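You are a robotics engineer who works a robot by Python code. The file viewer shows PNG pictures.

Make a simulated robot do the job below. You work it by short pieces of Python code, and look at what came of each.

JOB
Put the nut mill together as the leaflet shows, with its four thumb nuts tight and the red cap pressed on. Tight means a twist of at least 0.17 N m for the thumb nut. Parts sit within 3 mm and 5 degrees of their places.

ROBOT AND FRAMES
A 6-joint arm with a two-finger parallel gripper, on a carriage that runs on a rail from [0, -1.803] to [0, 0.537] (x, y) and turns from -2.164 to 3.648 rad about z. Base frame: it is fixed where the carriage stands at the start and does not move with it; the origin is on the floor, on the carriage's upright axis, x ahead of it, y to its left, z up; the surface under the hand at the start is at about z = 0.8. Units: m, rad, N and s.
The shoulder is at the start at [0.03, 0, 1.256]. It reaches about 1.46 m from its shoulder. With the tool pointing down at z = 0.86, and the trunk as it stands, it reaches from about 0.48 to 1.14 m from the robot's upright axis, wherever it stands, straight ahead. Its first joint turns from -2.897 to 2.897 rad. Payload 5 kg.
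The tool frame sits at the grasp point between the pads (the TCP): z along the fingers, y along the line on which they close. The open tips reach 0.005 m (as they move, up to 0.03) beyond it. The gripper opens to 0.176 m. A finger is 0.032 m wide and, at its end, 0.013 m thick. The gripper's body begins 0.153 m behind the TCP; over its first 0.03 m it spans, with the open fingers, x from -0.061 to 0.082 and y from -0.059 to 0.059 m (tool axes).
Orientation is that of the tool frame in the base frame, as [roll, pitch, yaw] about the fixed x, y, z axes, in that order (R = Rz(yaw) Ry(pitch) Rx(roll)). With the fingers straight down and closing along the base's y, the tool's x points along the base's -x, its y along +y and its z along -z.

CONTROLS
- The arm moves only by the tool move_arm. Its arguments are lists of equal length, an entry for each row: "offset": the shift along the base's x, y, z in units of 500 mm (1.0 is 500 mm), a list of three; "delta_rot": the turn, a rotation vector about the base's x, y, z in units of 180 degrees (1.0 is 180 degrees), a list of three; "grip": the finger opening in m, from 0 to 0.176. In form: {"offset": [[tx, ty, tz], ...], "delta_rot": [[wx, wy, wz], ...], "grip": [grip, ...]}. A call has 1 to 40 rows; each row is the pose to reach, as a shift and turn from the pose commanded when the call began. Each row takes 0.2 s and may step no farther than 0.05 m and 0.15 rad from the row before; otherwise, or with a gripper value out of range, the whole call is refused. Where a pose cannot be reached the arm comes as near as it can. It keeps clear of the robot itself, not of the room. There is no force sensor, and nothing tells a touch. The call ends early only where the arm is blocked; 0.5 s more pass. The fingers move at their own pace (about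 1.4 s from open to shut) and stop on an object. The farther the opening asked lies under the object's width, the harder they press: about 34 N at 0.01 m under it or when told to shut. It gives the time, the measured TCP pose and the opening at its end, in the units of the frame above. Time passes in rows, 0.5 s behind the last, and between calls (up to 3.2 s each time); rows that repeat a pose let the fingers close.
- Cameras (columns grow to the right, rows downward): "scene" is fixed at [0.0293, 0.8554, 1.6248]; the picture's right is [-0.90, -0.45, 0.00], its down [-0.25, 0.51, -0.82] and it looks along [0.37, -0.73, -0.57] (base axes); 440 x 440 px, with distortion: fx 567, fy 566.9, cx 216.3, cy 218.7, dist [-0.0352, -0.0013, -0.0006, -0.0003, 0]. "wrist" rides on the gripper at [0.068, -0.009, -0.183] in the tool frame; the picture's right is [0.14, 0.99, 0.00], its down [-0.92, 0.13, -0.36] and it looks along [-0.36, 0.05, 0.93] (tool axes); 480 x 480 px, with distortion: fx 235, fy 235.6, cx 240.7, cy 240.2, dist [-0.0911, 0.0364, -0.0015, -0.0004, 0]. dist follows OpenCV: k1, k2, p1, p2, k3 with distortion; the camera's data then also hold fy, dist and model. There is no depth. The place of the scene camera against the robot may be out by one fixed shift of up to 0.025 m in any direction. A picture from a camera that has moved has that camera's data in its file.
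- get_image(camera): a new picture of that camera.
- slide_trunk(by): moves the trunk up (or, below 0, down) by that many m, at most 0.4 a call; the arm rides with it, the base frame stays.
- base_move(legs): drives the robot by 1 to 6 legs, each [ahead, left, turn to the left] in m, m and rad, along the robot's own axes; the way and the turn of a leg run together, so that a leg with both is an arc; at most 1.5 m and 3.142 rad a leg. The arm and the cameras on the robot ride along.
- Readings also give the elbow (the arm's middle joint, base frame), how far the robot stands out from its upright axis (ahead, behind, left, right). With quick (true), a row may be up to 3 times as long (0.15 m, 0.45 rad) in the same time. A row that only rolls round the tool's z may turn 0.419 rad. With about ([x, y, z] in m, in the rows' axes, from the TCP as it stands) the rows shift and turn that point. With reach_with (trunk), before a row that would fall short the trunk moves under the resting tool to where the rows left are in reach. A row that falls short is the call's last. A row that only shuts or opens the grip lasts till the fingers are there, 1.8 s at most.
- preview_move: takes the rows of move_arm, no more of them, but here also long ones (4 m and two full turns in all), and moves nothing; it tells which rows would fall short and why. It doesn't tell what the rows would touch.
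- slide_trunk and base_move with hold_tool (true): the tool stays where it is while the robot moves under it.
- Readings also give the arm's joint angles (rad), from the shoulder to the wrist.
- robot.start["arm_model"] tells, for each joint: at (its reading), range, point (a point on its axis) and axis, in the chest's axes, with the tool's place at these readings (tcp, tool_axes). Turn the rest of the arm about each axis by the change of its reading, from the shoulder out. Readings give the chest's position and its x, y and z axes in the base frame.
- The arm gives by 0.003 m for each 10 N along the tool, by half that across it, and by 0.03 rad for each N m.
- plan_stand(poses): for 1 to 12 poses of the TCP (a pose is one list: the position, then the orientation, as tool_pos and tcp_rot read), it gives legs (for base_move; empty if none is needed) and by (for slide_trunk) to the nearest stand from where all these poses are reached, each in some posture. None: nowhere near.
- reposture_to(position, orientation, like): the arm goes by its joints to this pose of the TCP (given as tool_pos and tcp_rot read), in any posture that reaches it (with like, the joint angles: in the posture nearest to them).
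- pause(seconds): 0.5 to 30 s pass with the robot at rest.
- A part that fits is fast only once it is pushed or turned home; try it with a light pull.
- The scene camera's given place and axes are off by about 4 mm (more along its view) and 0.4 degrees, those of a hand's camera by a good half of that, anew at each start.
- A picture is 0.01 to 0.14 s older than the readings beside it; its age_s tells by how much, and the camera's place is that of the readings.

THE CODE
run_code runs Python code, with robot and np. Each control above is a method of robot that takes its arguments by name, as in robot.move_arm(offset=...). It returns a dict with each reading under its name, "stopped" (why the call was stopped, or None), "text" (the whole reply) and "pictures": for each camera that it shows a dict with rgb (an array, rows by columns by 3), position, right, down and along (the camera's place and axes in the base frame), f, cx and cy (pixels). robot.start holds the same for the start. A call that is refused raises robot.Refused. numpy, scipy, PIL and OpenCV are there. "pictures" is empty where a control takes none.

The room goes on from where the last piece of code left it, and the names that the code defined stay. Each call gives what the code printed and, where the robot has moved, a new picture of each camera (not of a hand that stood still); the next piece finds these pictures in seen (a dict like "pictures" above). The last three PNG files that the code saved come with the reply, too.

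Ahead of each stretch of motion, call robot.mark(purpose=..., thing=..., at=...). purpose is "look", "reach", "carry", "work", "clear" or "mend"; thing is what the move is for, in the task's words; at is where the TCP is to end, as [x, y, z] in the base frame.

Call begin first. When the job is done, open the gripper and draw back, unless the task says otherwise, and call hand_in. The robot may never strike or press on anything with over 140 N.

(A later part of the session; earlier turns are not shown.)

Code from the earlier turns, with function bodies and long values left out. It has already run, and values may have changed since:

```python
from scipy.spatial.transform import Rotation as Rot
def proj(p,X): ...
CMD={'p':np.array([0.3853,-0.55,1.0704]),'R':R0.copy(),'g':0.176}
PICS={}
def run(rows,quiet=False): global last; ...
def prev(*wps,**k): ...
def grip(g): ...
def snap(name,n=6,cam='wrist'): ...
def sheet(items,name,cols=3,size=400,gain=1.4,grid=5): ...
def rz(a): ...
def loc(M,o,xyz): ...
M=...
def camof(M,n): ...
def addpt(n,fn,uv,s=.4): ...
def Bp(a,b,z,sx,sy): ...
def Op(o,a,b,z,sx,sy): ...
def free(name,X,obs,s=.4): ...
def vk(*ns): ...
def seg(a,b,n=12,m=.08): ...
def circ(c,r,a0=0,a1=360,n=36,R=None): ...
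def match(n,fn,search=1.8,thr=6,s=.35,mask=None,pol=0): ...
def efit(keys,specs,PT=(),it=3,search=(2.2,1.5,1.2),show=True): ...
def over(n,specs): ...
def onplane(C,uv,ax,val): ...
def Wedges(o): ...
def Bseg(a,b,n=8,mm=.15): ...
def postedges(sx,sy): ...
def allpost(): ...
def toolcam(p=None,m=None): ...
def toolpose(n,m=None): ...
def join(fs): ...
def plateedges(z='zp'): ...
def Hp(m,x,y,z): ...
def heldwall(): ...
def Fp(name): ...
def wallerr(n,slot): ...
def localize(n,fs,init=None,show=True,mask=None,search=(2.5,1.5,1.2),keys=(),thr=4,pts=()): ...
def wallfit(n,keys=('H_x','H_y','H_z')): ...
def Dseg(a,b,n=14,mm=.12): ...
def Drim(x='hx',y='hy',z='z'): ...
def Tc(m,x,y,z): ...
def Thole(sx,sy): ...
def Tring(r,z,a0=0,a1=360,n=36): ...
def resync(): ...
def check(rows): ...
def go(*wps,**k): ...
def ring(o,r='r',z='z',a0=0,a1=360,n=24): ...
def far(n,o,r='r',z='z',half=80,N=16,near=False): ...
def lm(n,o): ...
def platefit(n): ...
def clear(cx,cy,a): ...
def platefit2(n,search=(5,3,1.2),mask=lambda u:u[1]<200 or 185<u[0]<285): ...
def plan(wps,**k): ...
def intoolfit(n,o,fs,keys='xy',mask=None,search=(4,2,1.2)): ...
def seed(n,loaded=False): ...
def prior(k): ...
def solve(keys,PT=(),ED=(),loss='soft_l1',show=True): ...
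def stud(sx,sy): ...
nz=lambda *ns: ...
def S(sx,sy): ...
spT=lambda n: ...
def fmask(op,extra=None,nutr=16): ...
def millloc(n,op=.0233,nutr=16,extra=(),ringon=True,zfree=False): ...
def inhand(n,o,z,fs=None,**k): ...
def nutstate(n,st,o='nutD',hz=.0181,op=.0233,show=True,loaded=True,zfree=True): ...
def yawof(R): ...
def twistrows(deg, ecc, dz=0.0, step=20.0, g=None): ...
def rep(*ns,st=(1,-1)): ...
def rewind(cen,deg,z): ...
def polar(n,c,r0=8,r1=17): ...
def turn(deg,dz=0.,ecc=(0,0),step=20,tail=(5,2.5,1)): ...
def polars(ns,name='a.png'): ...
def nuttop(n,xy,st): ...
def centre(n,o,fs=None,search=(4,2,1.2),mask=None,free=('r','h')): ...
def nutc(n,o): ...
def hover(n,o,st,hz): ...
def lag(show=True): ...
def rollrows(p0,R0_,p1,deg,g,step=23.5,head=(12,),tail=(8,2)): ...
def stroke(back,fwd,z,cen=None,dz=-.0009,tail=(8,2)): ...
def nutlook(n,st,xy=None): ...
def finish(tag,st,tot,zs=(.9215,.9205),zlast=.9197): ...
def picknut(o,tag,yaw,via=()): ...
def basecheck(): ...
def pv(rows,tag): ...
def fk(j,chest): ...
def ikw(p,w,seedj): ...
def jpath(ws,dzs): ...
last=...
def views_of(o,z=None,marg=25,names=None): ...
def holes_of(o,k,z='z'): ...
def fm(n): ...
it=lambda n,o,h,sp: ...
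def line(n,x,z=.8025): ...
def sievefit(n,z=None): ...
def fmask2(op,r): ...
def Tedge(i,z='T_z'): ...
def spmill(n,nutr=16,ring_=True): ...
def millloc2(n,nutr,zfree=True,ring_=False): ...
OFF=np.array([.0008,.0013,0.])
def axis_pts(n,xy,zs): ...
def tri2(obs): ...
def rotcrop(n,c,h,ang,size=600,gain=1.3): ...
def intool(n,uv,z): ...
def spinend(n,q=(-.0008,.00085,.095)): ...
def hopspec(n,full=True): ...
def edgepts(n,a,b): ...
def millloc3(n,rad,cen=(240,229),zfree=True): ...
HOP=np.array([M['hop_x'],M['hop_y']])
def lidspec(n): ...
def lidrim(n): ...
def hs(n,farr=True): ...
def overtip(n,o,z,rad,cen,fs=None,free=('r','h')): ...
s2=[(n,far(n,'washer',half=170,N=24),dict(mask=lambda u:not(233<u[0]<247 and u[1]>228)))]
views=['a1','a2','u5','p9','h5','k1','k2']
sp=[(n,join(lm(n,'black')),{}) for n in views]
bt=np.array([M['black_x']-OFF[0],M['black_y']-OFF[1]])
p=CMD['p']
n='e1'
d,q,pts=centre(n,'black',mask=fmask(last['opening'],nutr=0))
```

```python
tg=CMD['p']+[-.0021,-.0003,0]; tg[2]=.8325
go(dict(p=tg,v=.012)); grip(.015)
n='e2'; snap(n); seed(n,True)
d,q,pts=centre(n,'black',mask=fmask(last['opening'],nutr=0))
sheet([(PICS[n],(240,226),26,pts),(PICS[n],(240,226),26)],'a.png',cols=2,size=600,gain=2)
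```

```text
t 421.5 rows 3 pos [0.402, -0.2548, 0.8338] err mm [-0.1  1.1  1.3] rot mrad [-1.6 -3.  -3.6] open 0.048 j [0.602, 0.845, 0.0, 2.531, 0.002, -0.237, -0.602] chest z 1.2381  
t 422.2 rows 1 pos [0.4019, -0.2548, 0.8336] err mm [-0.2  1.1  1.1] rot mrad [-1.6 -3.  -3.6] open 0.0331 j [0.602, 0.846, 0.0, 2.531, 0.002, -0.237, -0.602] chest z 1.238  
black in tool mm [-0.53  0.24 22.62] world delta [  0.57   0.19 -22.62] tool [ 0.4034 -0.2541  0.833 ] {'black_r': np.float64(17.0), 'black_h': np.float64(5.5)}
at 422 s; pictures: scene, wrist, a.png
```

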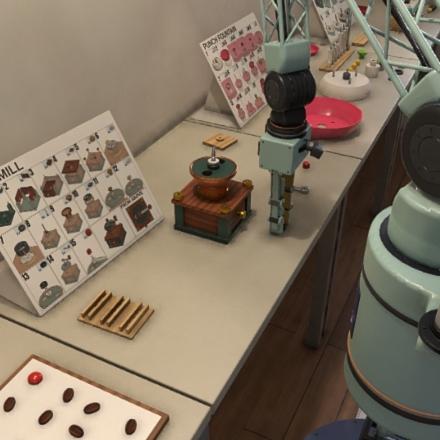

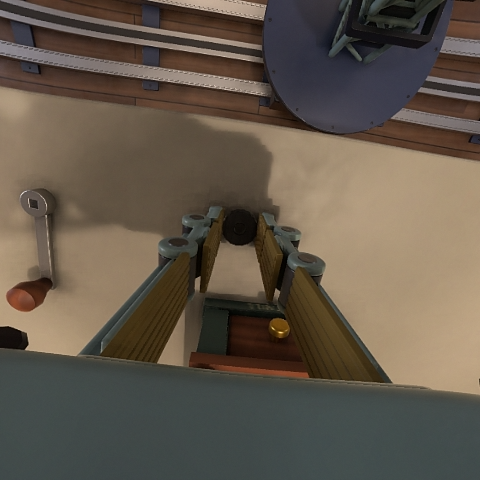

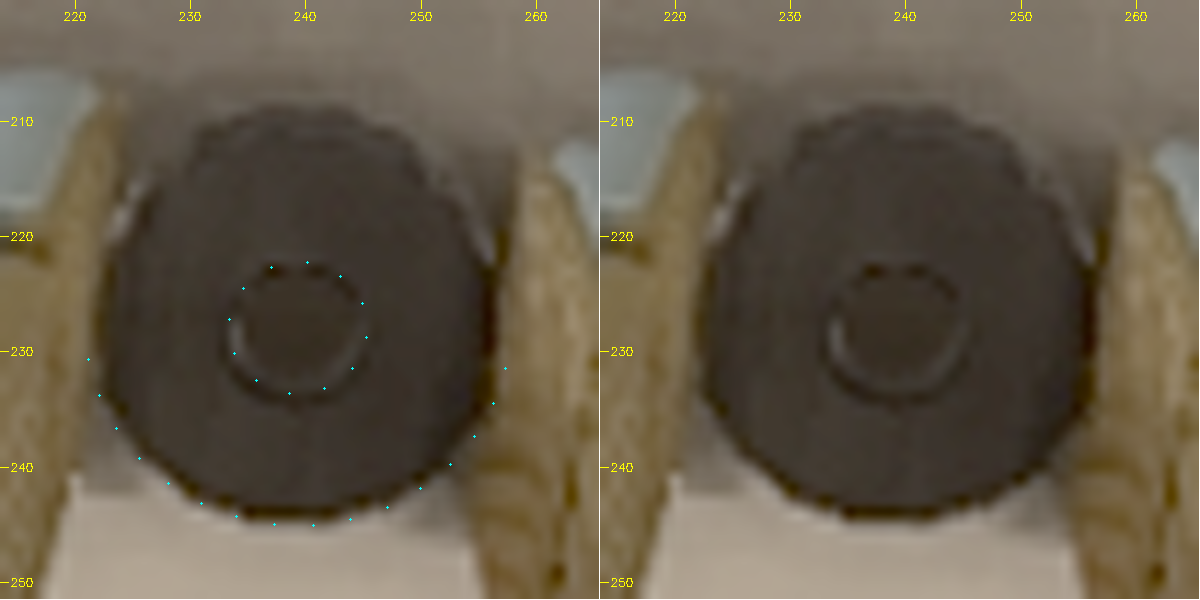

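```python
tg=np.array([.5612,-.2080,1.032]); p=CMD['p']
robot.mark(purpose='carry',thing='black spacer',at=[*tg[:2],1.009])
go(dict(p=[p[0]+.010,p[1],.89]),dict(p=[.455,-.24,1.04]),dict(p=[tg[0]-.008,tg[1]-.002,1.059],r=.01),dict(p=[tg[0],tg[1],1.05],r=.004,v=.01),dict(p=tg,v=.008),rad=.04)
q=overtip('e3','black',.0226,54,(240,210))
```

```text
t 425.5 rows 14 pos [0.5594, -0.2085, 1.0325] err mm [-1.8 -0.5  0.5] rot mrad [-1.6 -3.  -3.6] open 0.0331 j [0.374, 0.501, 0.0, 2.258, -0.003, 0.379, -0.37] chest z 1.2381  
rms 1.23 n 83 
tool-cmd [1.2 1.5 0.8] [-2.  -3.2 -2.9]
black in tool mm [ 0.17 -0.19 22.6 ] world delta [ -0.09  -0.24 -22.6 ] tool [ 0.5624 -0.2065  1.0328] {'black_r': np.float64(17.7), 'black_h': np.float64(4.2)}
black - tip [ 0.41 -0.44 -0.29]
at 425 s; pictures: scene, wrist, a.png
```

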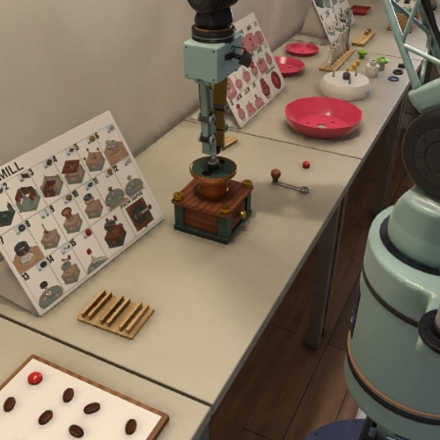

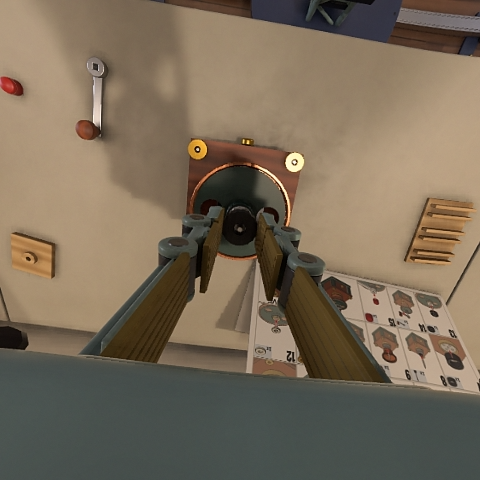

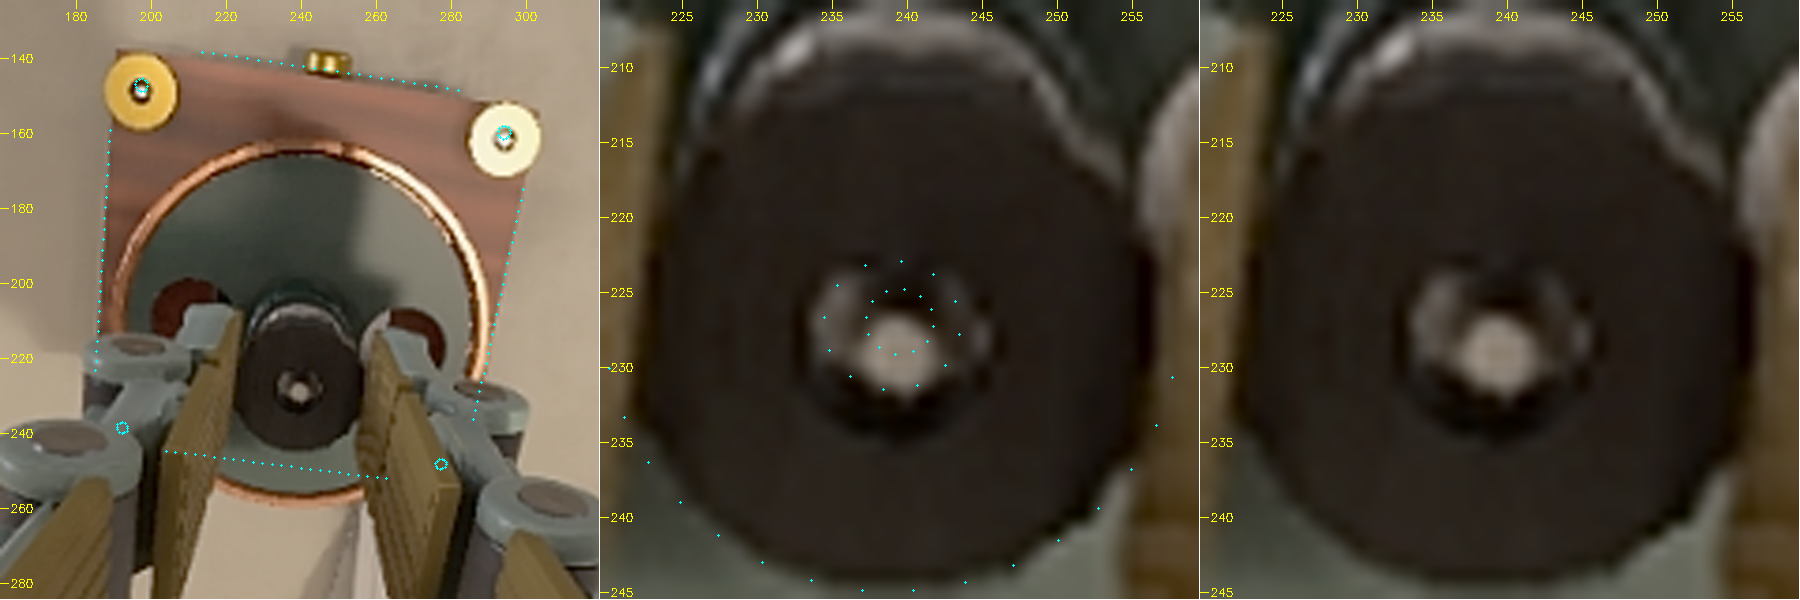

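```python
def millloc3(n,rad,cen=(240,229),zfree=True):
    op=PICS[n]['read']['opening']; f=fmask(op,nutr=0)
    mk=lambda u:f(u) and np.hypot(u[0]-cen[0],u[1]-cen[1])>rad
    sp=[(n,join([Tedge(i) for i in range(4)]+[stud(a,b) for a in (1,-1) for b in (1,-1)]),dict(mask=lambda u:mk(u) and u[1]<225))]
    e=[(n,join([Tedge(i) for i in range(4)]),sp[0][2])]
    efit(nz(n),e,search=(3.5,2.5),it=2,show=False)
    efit(vk(n) if zfree else nz(n),sp,search=(1.5,1.2,1.)); print('tool-cmd',((toolpose(n)[0]-CMD['p'])*1e3).round(1),(Rot.from_matrix(toolpose(n)[1]@CMD['R'].T).as_rotvec()*1e3).round(1)); return sp
seed('e3'); millloc3('e3',54,(240,210)); print(toolpose('e3')[0])
p=CMD['p']+[.0003,.0001,0]; r=go(dict(p=p+[0,0,-.003],v=.004),dict(p=p+[0,0,-.0195],v=.005))
n='e4'; snap(n); seed(n); sp=millloc3(n,60,(240,216)); print(toolpose(n)[0])
sheet([(PICS[n],(240,205),80,over(n,sp)),(PICS['e3'],(240,226),22),(PICS[n],(240,226),22)],'a.png',cols=3,size=600,gain=1.7)
```

```text
rms 1.11 n 84 
tool-cmd [1.4 1.4 0.7] [-2.  -3.3 -3.3]
[ 0.5626 -0.2066  1.0327]
t 426.7 rows 5 pos [0.5611, -0.2092, 1.0131] err mm [-0.4 -1.3  0.6] rot mrad [-1.6 -1.  -3.6] open 0.0331 j [0.375, 0.534, 0.0, 2.265, -0.002, 0.34, -0.372] chest z 1.238  
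rms 1.11 n 74 
tool-cmd [ 1.8  0.2 -0.1] [-1.3 -1.5 -2.9]
[ 0.5633 -0.2077  1.0124]
at 427 s; pictures: scene, wrist, a.png
```

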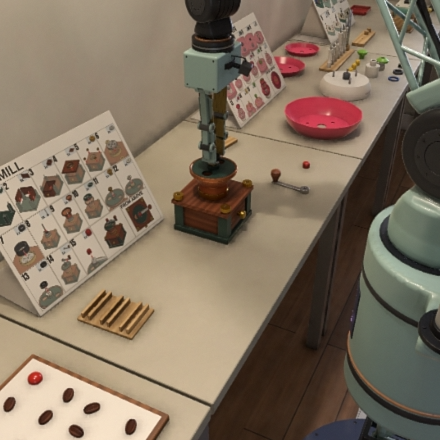

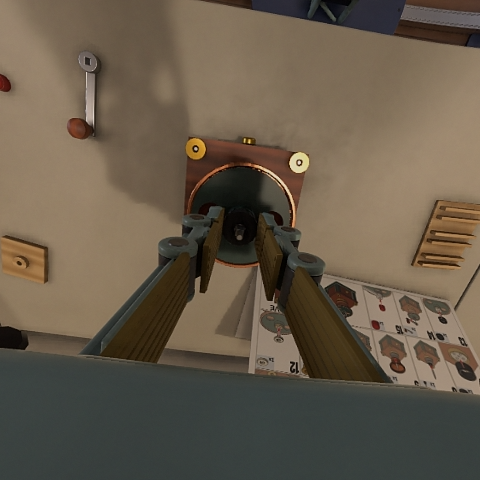

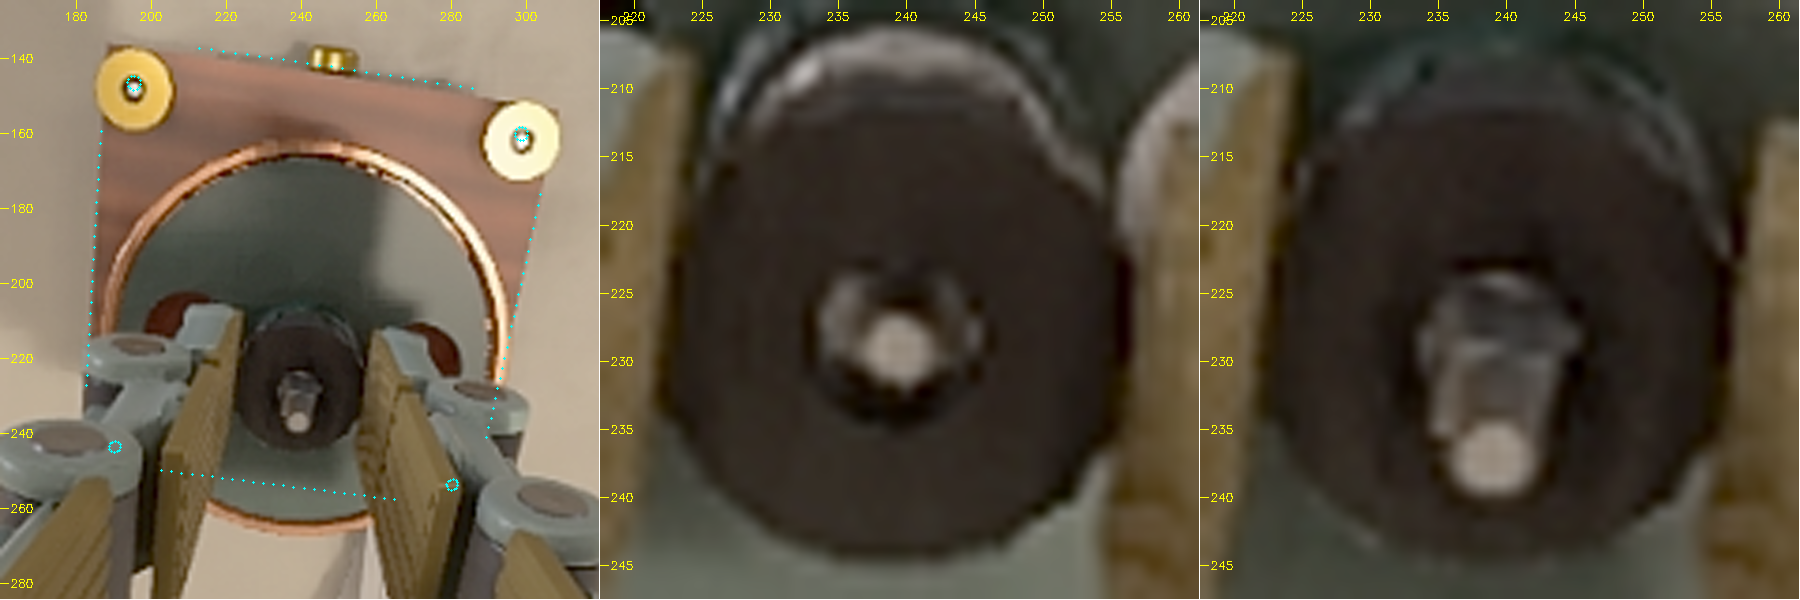

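```python
def millloc3(n,rad,cen=(240,229),zfree=True):
    op=PICS[n]['read']['opening']; f=fmask(op,nutr=0)
    mk=lambda u:f(u) and np.hypot(u[0]-cen[0],u[1]-cen[1])>rad and u[1]<225
    M['nut_rr']=.0147
    nuts=[(lambda m,b=b:circ(np.r_[stud(-1,b)(m)[:,0].mean(0)[:2],.8975],m['nut_rr'],n=16)) for b in (1,-1)]
    efit(nz(n)+['nut_rr'],[(n,join(nuts),dict(mask=mk))],search=(3,2),it=2,show=False)
    sp=[(n,join([Tedge(i) for i in range(4)]+[stud(-1,b) for b in (1,-1)]),dict(mask=mk))]
    efit(vk(n) if zfree else nz(n),sp,search=(1.,.8,.8)); print('tool-cmd',((toolpose(n)[0]-CMD['p'])*1e3).round(1),(Rot.from_matrix(toolpose(n)[1]@CMD['R'].T).as_rotvec()*1e3).round(1),M['nut_rr']); return sp+[(n,join(nuts))]
p=CMD['p']; r=go(dict(p=p+[-.0002,.0008,-.0048],v=.003))
n='e5'; snap(n); seed(n,True); sp=millloc3(n,62,(240,218)); print(toolpose(n)[0])
sheet([(PICS[n],(240,205),80,over(n,sp)),(PICS['e4'],(240,226),22),(PICS[n],(240,226),22)],'a.png',cols=3,size=600,gain=1.7)
```

```text
t 427.3 rows 2 pos [0.5618, -0.2082, 1.0099] err mm [ 0.5 -1.1  2.2] rot mrad [-5.6 -4.  -1.6] open 0.0331 j [0.372, 0.538, 0.0, 2.269, -0.005, 0.332, -0.365] chest z 1.2381  
rms 0.75 n 78 
tool-cmd [-0.3  1.2  2.5] [-4.7 -2.8 -0.4] 0.012072340850863
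[ 0.561  -0.2059  1.0102]
at 427 s; pictures: scene, wrist, a.png
```

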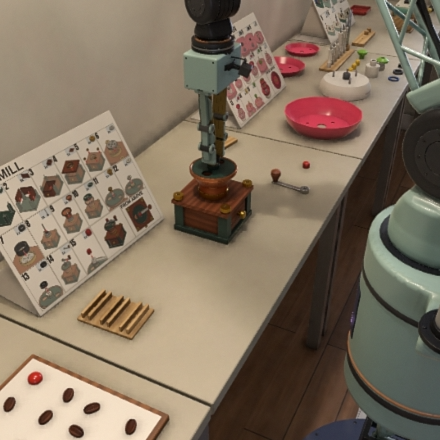

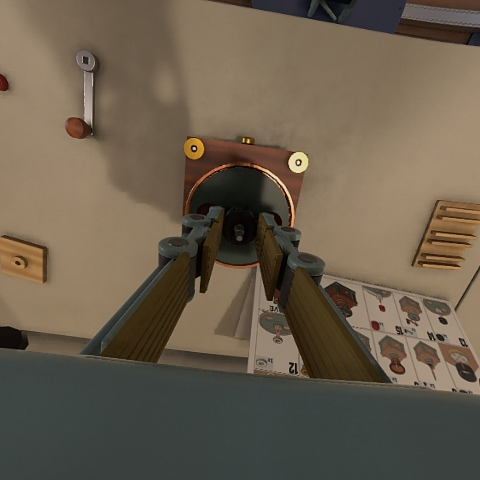

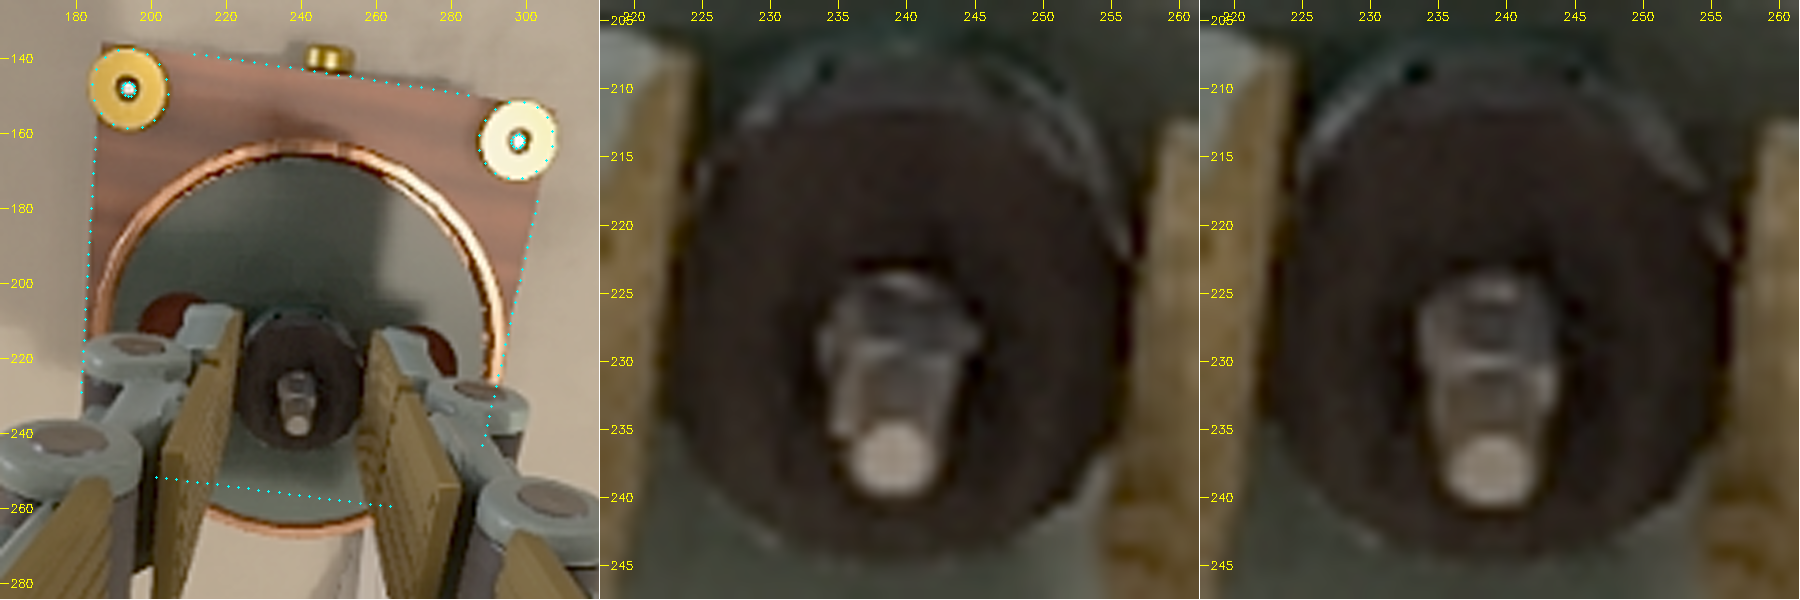

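```python
robot.mark(purpose='clear',thing='black spacer',at=[*CMD['p'][:2],1.055])
p=CMD['p']+[0,0,.0022]; run([(p,CMD['R'],.015),(p,CMD['R'],.05)])
n='e6'; snap(n); seed(n); sp=millloc3(n,62,(240,218)); print(toolpose(n)[0])
its=[(PICS[n],(240,228),22)]
for n in ['a2','e1','e2','u2','u5','nB10','sc8']:
    C=camof(M,n); X=np.array([.45,-.447,.815]); c=proj(C,X).ravel(); dist=np.linalg.norm(X-C['position'])
    its.append((PICS[n],c,int(.062*C['f']/dist*1.25)+2))
sheet(its,'a.png',cols=4,size=470,gain=1.5)
```

```text
t 428.2 rows 2 pos [0.562, -0.2079, 1.0098] err mm [ 0.7 -0.8 -0.1] rot mrad [-5.6 -2.  -1.6] open 0.0501 j [0.37, 0.538, 0.0, 2.267, -0.01, 0.333, -0.36] chest z 1.238  
rms 0.75 n 78 
tool-cmd [-0.3  1.3  0.4] [-4.9 -2.  -0.7] 0.012077951460816257
[ 0.561  -0.2058  1.0103]
at 428 s; pictures: scene, wrist, a.png
```

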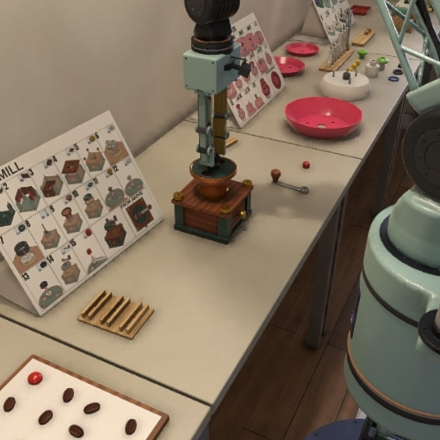

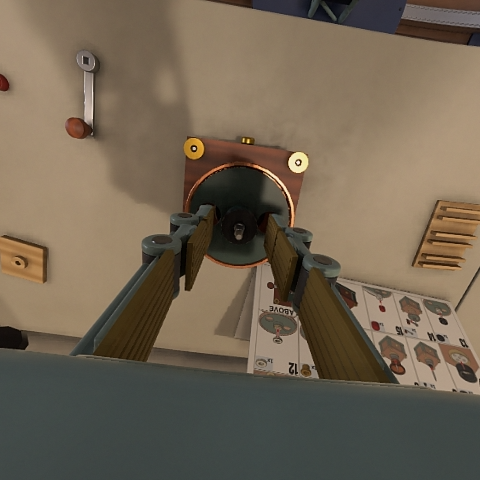

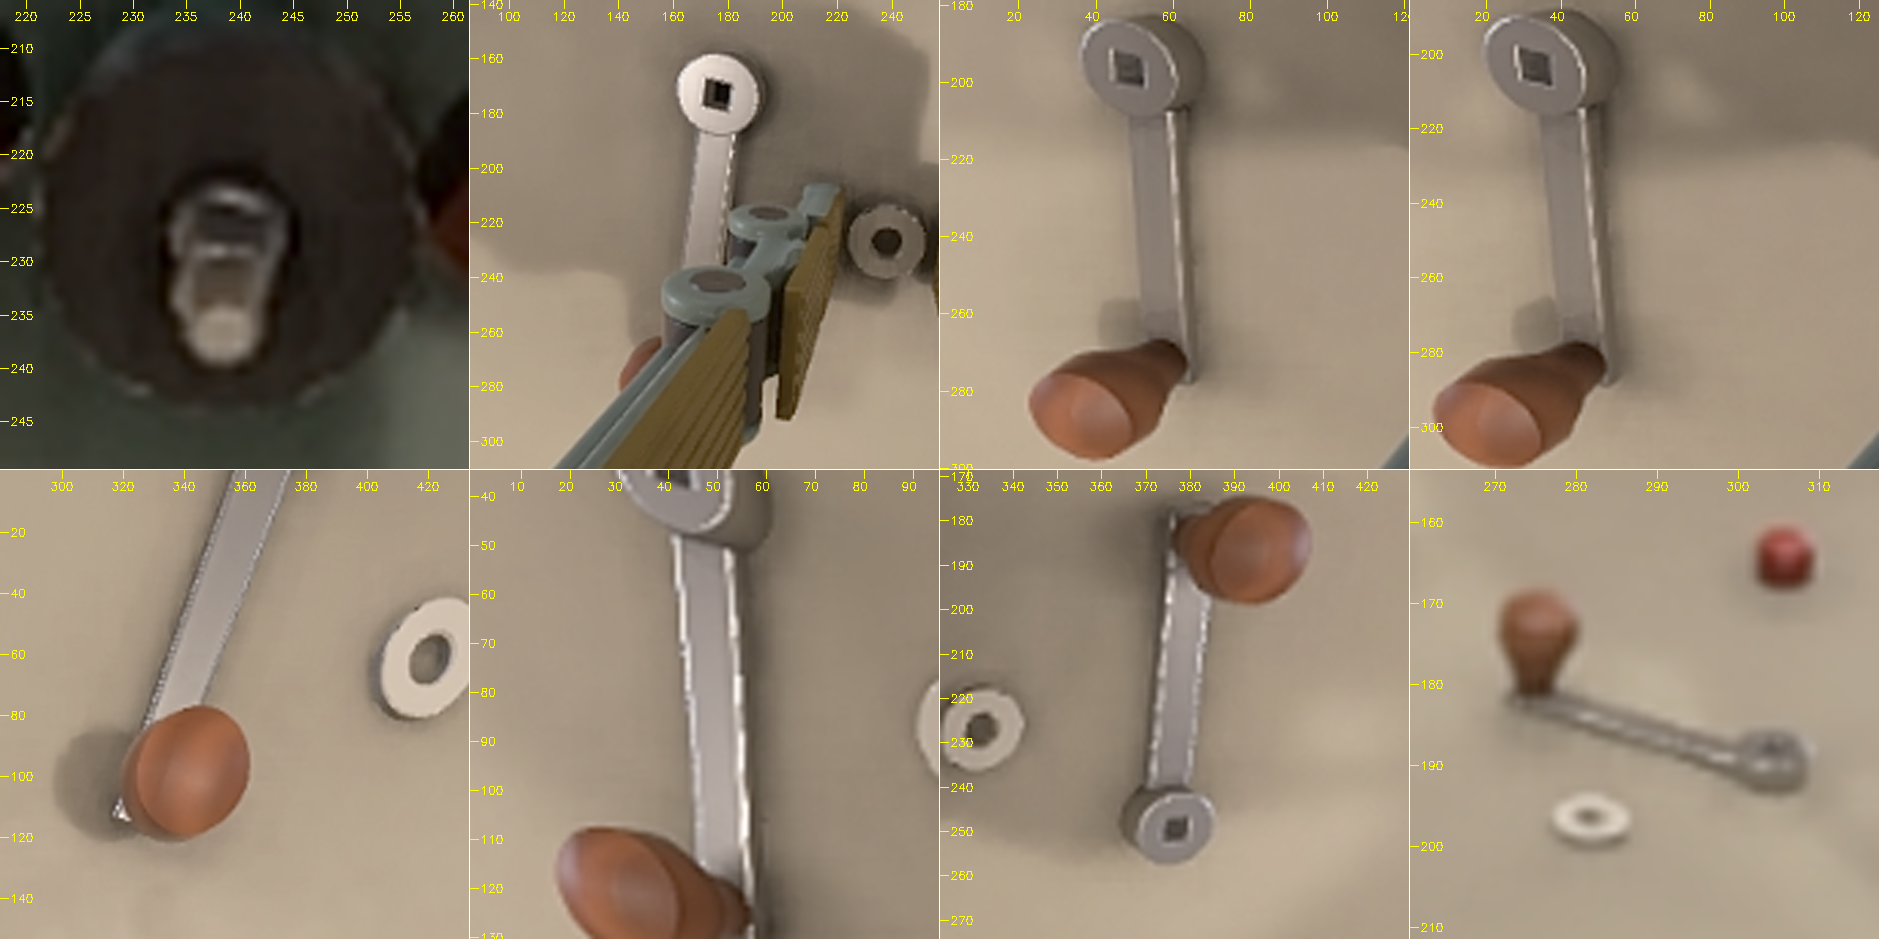

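```python
M.update(cr_x=.4042,cr_y=-.4455,cr_z=.8118,cr_r=.013,cr_a=np.radians(-3),cr_s=.0042,cr_w=.0065,cr_za=.8065,cr_zb=.8065,cr_b=0.)
def Cc(m,u,v,z,da=0): c,s=np.cos(m['cr_a']+da),np.sin(m['cr_a']+da); return np.array([m['cr_x']+c*u-s*v,m['cr_y']+s*u+c*v,z])
def sqh(i):
    cs=[(1,1),(-1,1),(-1,-1),(1,-1),(1,1)]
    def f(m):
        a=np.array(cs[i])*m['cr_s'];b=np.array(cs[i+1])*m['cr_s']; a,b=a*.78+b*.22,a*.22+b*.78
        return seg(Cc(m,*a,m['cr_z'],m['cr_b']),Cc(m,*b,m['cr_z'],m['cr_b']),4)
    return f
def armedge(sg,u0=.018,u1=.072): return lambda m:seg(Cc(m,u0,sg*m['cr_w'],m['cr_za']),Cc(m,u1,sg*m['cr_w'],m['cr_zb']),12)
def crspec(n):
    c=camof(M,n)['position']; side=-1 if (c[1]-M['cr_y'])>0 else 1
    return (n,join([far(n,'cr',half=70,N=12)]+[sqh(i) for i in range(4)]+[armedge(side)]),dict(mask=fmask(PICS[n]['read']['opening'],nutr=0)))
views=['a1','a2','e1','e2','u5','nB10','p9']
sp=[crspec(n) for n in views]
efit(['cr_x','cr_y','cr_z','cr_r','cr_a','cr_s','cr_w','cr_b'],sp,search=(2,1.5,1.))
its=[]
for n in views+['u1']:
    C=camof(M,n); X=np.array([.43,-.447,.81]); c=proj(C,X).ravel(); dist=np.linalg.norm(X-C['position'])
    pts=np.vstack([over(n,[crspec(n)]),proj(C,armedge(1)(M)[:,0]),proj(C,seg(Cc(M,.018,M['cr_w'],.8013),Cc(M,.072,M['cr_w'],.8013),12)[:,0])])
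    its.append((PICS[n],c,int(.04*C['f']/dist*1.25)+2,pts))
sheet(its,'a.png',cols=4,size=470,gain=1.1)
```

```text
rms 1.15 n 264 cr_x=404.5±0.0, cr_y=-444.9±0.1, cr_z=813.6±0.1, cr_r=11.9±0.1, cr_a=-104.4±4.1, cr_s=4.0±0.0, cr_w=6.3±0.2, cr_b=14.7±25.9
at 428 s; pictures: a.png
```

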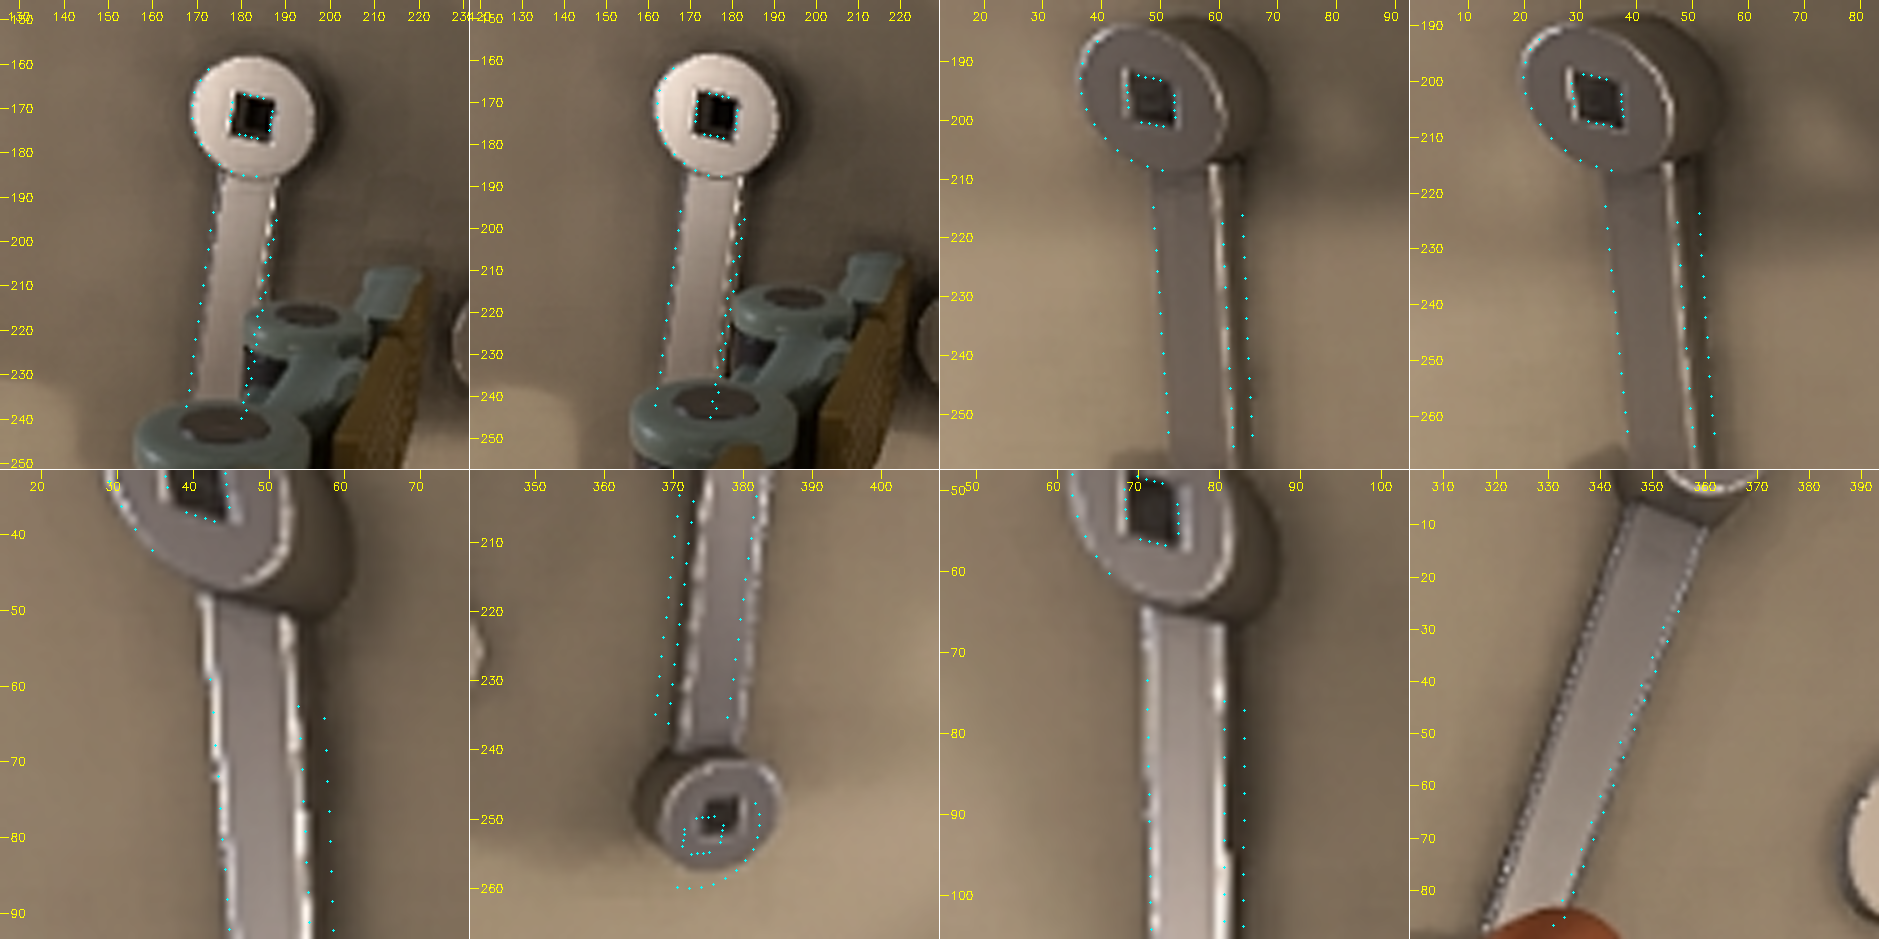

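```python
G=Cc(M,.033,0,0); yw=np.degrees(M['cr_a']); ct=G[:2]-OFF[:2]; p=CMD['p']
robot.mark(purpose='reach',thing='crank',at=[*ct,.828])
go(dict(p=[p[0],p[1],1.056],g=.05,r=.015),dict(p=[.495,-.33,1.04],g=.05,yaw=yw/2),dict(p=[ct[0],ct[1]+.004,.90],yaw=yw,g=.022),dict(p=[ct[0],ct[1],.845],v=.025),rad=.04)
def crspec2(n,arm=True):
    return [(n,join([ring('cr',a0=np.degrees(M['cr_a'])+40,a1=np.degrees(M['cr_a'])+330,n=20)]+[sqh(i) for i in range(4)]+([armedge(1,.014,.06),armedge(-1,.014,.06)] if arm else [])),dict(mask=fmask(PICS[n]['read']['opening'],nutr=0)))]
n='c1'; snap(n); seed(n); M['cr_b']=0; sp=crspec2(n); efit(['cr_x','cr_y','cr_a'],sp,search=(2,1.5,1.)); t,R=toolpose(n)
d=Cc(M,.033,0,.8)-t; print(d*1e3,np.degrees(M['cr_a']))
sheet([(PICS[n],(240,212),45,over(n,sp)),(PICS[n],(240,212),45)],'a.png',cols=2,size=700,gain=1.3)
```

```text
t 431.4 rows 14 pos [0.4367, -0.4488, 0.8453] err mm [0.2 0.8 0.3] rot mrad [ 2.2 -4.2  4.8] open 0.022 j [0.84, 0.833, 0.0, 2.204, 0.038, 0.103, -0.775] chest z 1.238  
rms 1.47 n 60 cr_x=405.2±0.1, cr_y=-445.1±0.1, cr_a=-93.7±4.2
[  0.4994  -0.1705 -44.9002] -5.371379643155185
at 431 s; pictures: scene, wrist, a.png
```

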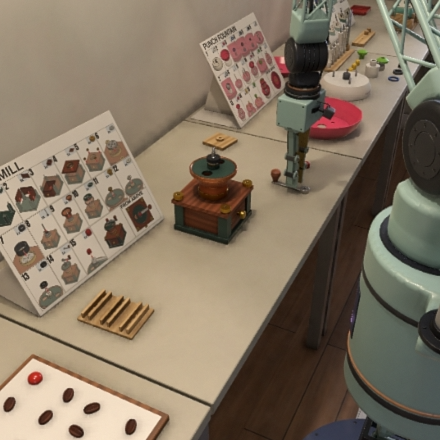

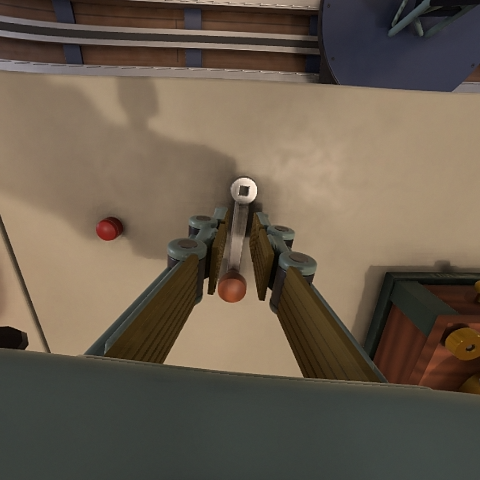

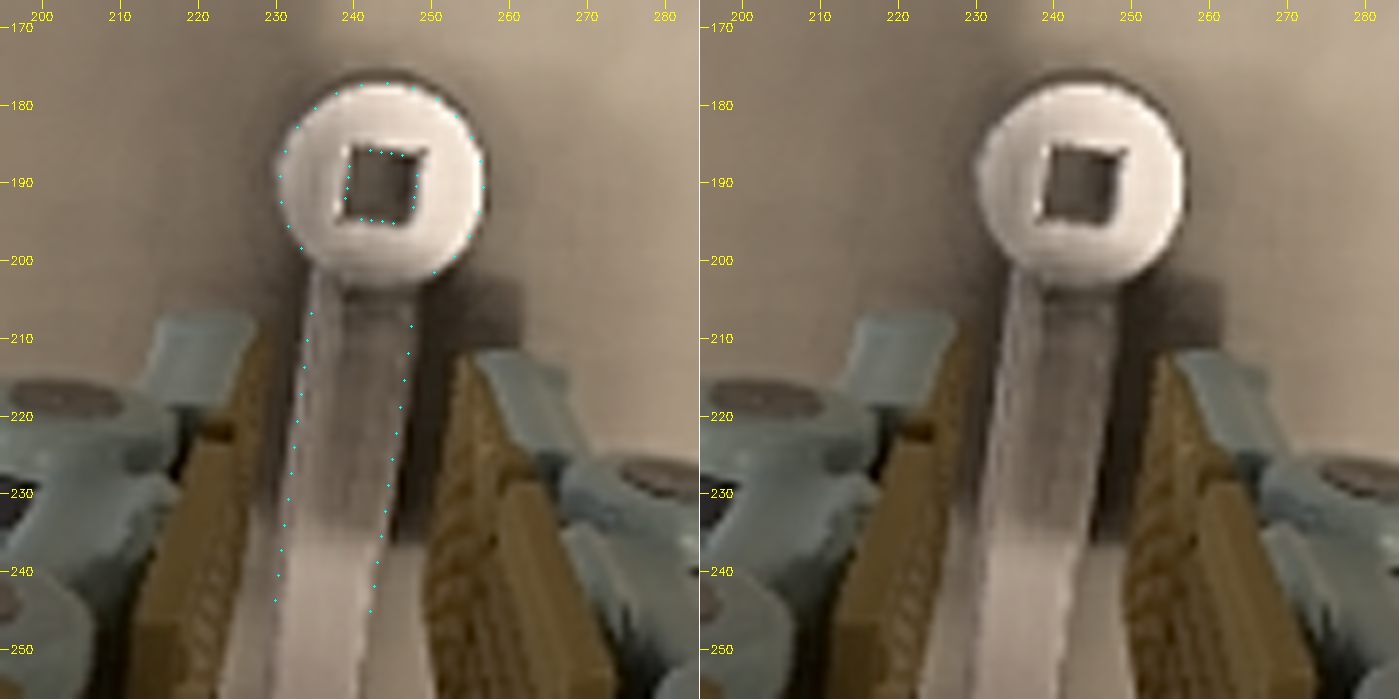

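```python
tg=CMD['p']+[.0003,-.0003,0]
go(dict(p=[tg[0],tg[1],.833],v=.008),dict(p=[tg[0],tg[1],.8277],v=.003)); grip(0.)
n='c2'; snap(n); seed(n,True); sp=crspec2(n,False); efit(['cr_x','cr_y'],sp,search=(2,1.5,1.)); t,R=toolpose(n)
print(t,(Cc(M,0,0,M['cr_z'])-t)@R*1e3)
sheet([(PICS[n],(240,212),45,over(n,sp)),(PICS[n],(240,260),55)],'a.png',cols=2,size=700,gain=1.3)
```

```text
t 432.6 rows 4 pos [0.4369, -0.4498, 0.8287] err mm [0.1 0.1 1. ] rot mrad [ 0.2 -4.   4.8] open 0.022 j [0.838, 0.86, 0.0, 2.197, 0.038, 0.08, -0.775] chest z 1.2381  
t 433.4 rows 1 pos [0.4368, -0.4498, 0.8284] err mm [-0.   0.1  0.7] rot mrad [ 0.2 -4.   4.8] open 0.0143 j [0.838, 0.86, 0.0, 2.197, 0.031, 0.08, -0.77] chest z 1.238  
rms 0.99 n 38 cr_x=404.4±0.1, cr_y=-444.4±0.1
[ 0.4379 -0.4481  0.828 ] [33.7505  0.309  14.2638]
at 433 s; pictures: scene, wrist, a.png
```

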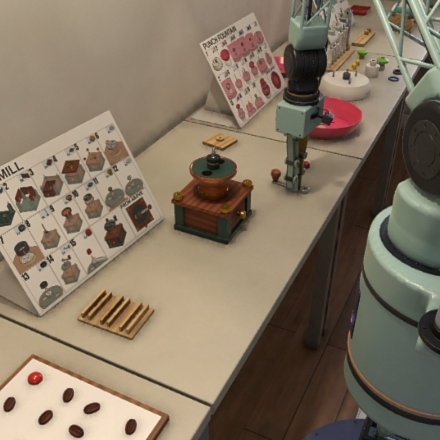

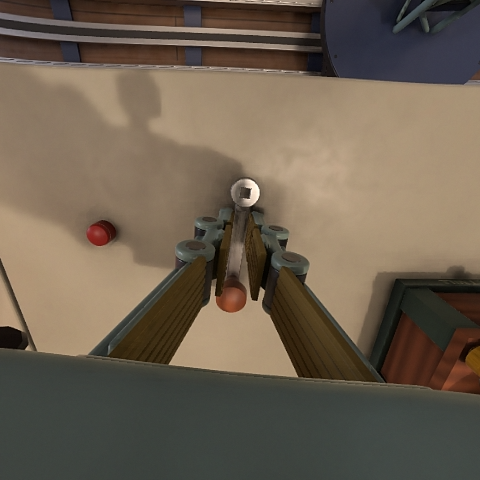

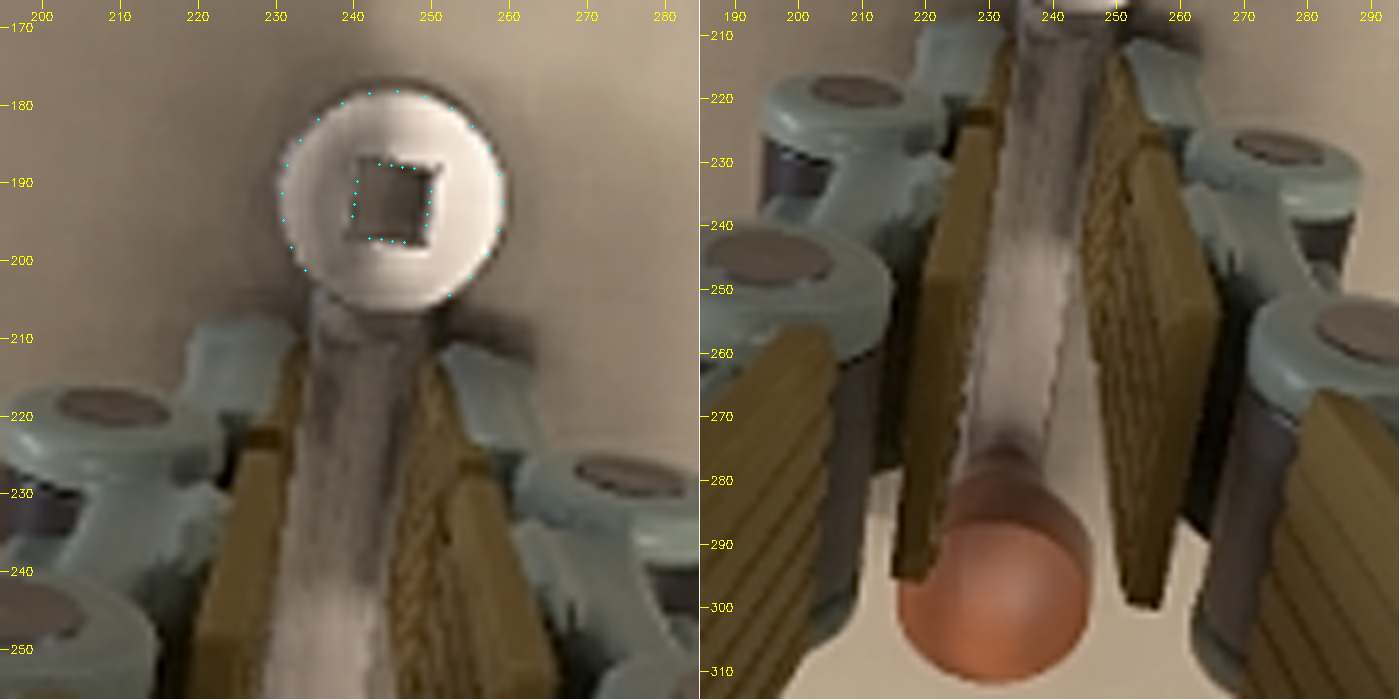

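```python
EYE=np.array([.03375,.0003,.0143])
tg=np.array([.5612,-.2415,1.040]); p=CMD['p']
robot.mark(purpose='carry',thing='crank',at=[*tg[:2],1.014])
go(dict(p=[p[0],p[1],.87],v=.025),dict(p=[.50,-.36,1.03],yaw=-60),dict(p=[tg[0],tg[1]-.004,1.056],yaw=-90,r=.008),dict(p=tg,v=.008),rad=.04)
n='c3'; snap(n); seed(n); t,R=toolpose(n); print(t)
C=camof(M,n)
sheet([(PICS[n],(243,195),95,over(n,spmill(n,0,False))),(PICS['c2'],(244,194),22),(PICS[n],(244,194),22,proj(C,ring('tip',n=12)(M)[:,0]))],'a.png',cols=3,size=620,gain=1.3)
```

```text
t 437.3 rows 17 pos [0.56, -0.2425, 1.0412] err mm [-1.2 -1.   1.2] rot mrad [ 0.   3.6 -1.8] open 0.0143 j [0.428, 0.501, 0.0, 2.222, -0.005, 0.422, 1.148] chest z 1.2381  
[ 0.5613 -0.2401  1.0405]
at 437 s; pictures: scene, wrist, a.png
```

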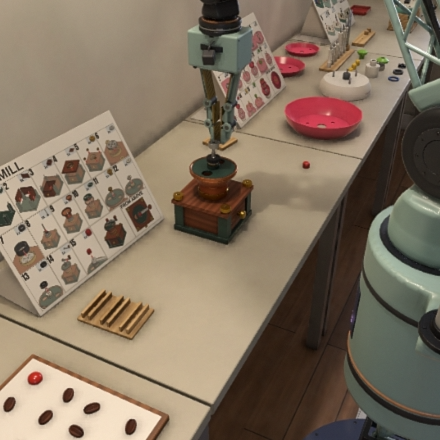

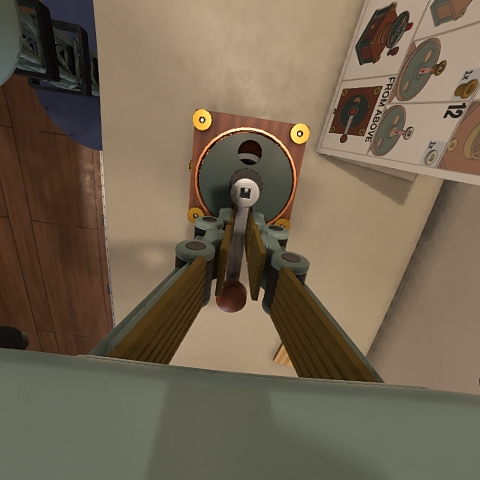

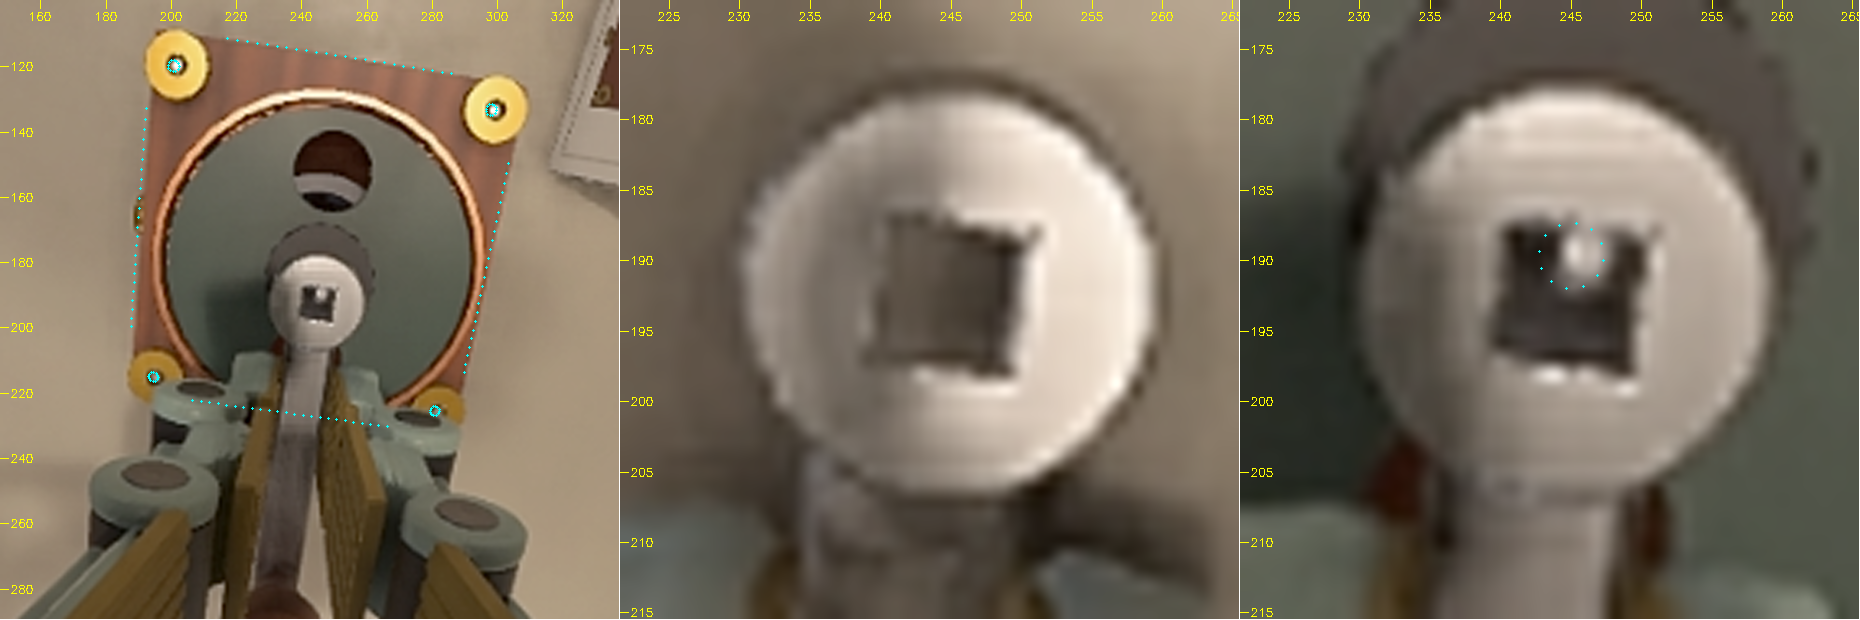

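```python
def millloc4(n):
    op=PICS[n]['read']['opening']; f=fmask(op,nutr=0)
    cen=proj(camof(M,n),np.r_[HOP,.96]).ravel(); rad=np.linalg.norm(proj(camof(M,n),np.r_[HOP+[.0565,0],.96]).ravel()-cen)+3
    mk=lambda u:f(u) and np.hypot(*(u-cen))>rad and u[1]<222
    sp=[(n,join([Tedge(i) for i in range(4)]+[stud(a,b) for a in (1,-1) for b in (1,-1)]),dict(mask=mk))]
    efit(vk(n),sp,search=(1.5,1.,.8)); print('tool-cmd',((toolpose(n)[0]-CMD['p'])*1e3).round(1),(Rot.from_matrix(toolpose(n)[1]@CMD['R'].T).as_rotvec()*1e3).round(1)); return sp
n='c3'; sp=millloc4(n); t,R=toolpose(n); print('eye',t+R@(EYE+[0,0,.012]))
q=intool(n,(245.7,189.2),t[2]-1.0105); print('tip in tool',q*1e3,'world',t+R@q,'delta world',R@(q-EYE)*1e3)
print('hole centre',intool(n,(244.9,192.6),.0143)*1e3)
sheet([(PICS[n],(245,192),10,proj(camof(M,n),ring('tip',n=12)(M)[:,0])),(PICS[n],(245,192),10)],'a.png',cols=2,size=500,gain=1.)
```

```text
rms 0.66 n 100 
tool-cmd [-1.1  1.3  1. ] [-0.   4.9  0.1]
eye [ 0.5603 -0.2064  1.0147]
tip in tool [34.2075  1.321  30.5371] world [ 0.5613 -0.206   1.0105] delta world [  0.9411   0.4572 -16.2419]
hole centre [33.8211  0.3081 14.3   ]
at 437 s; pictures: a.png
```

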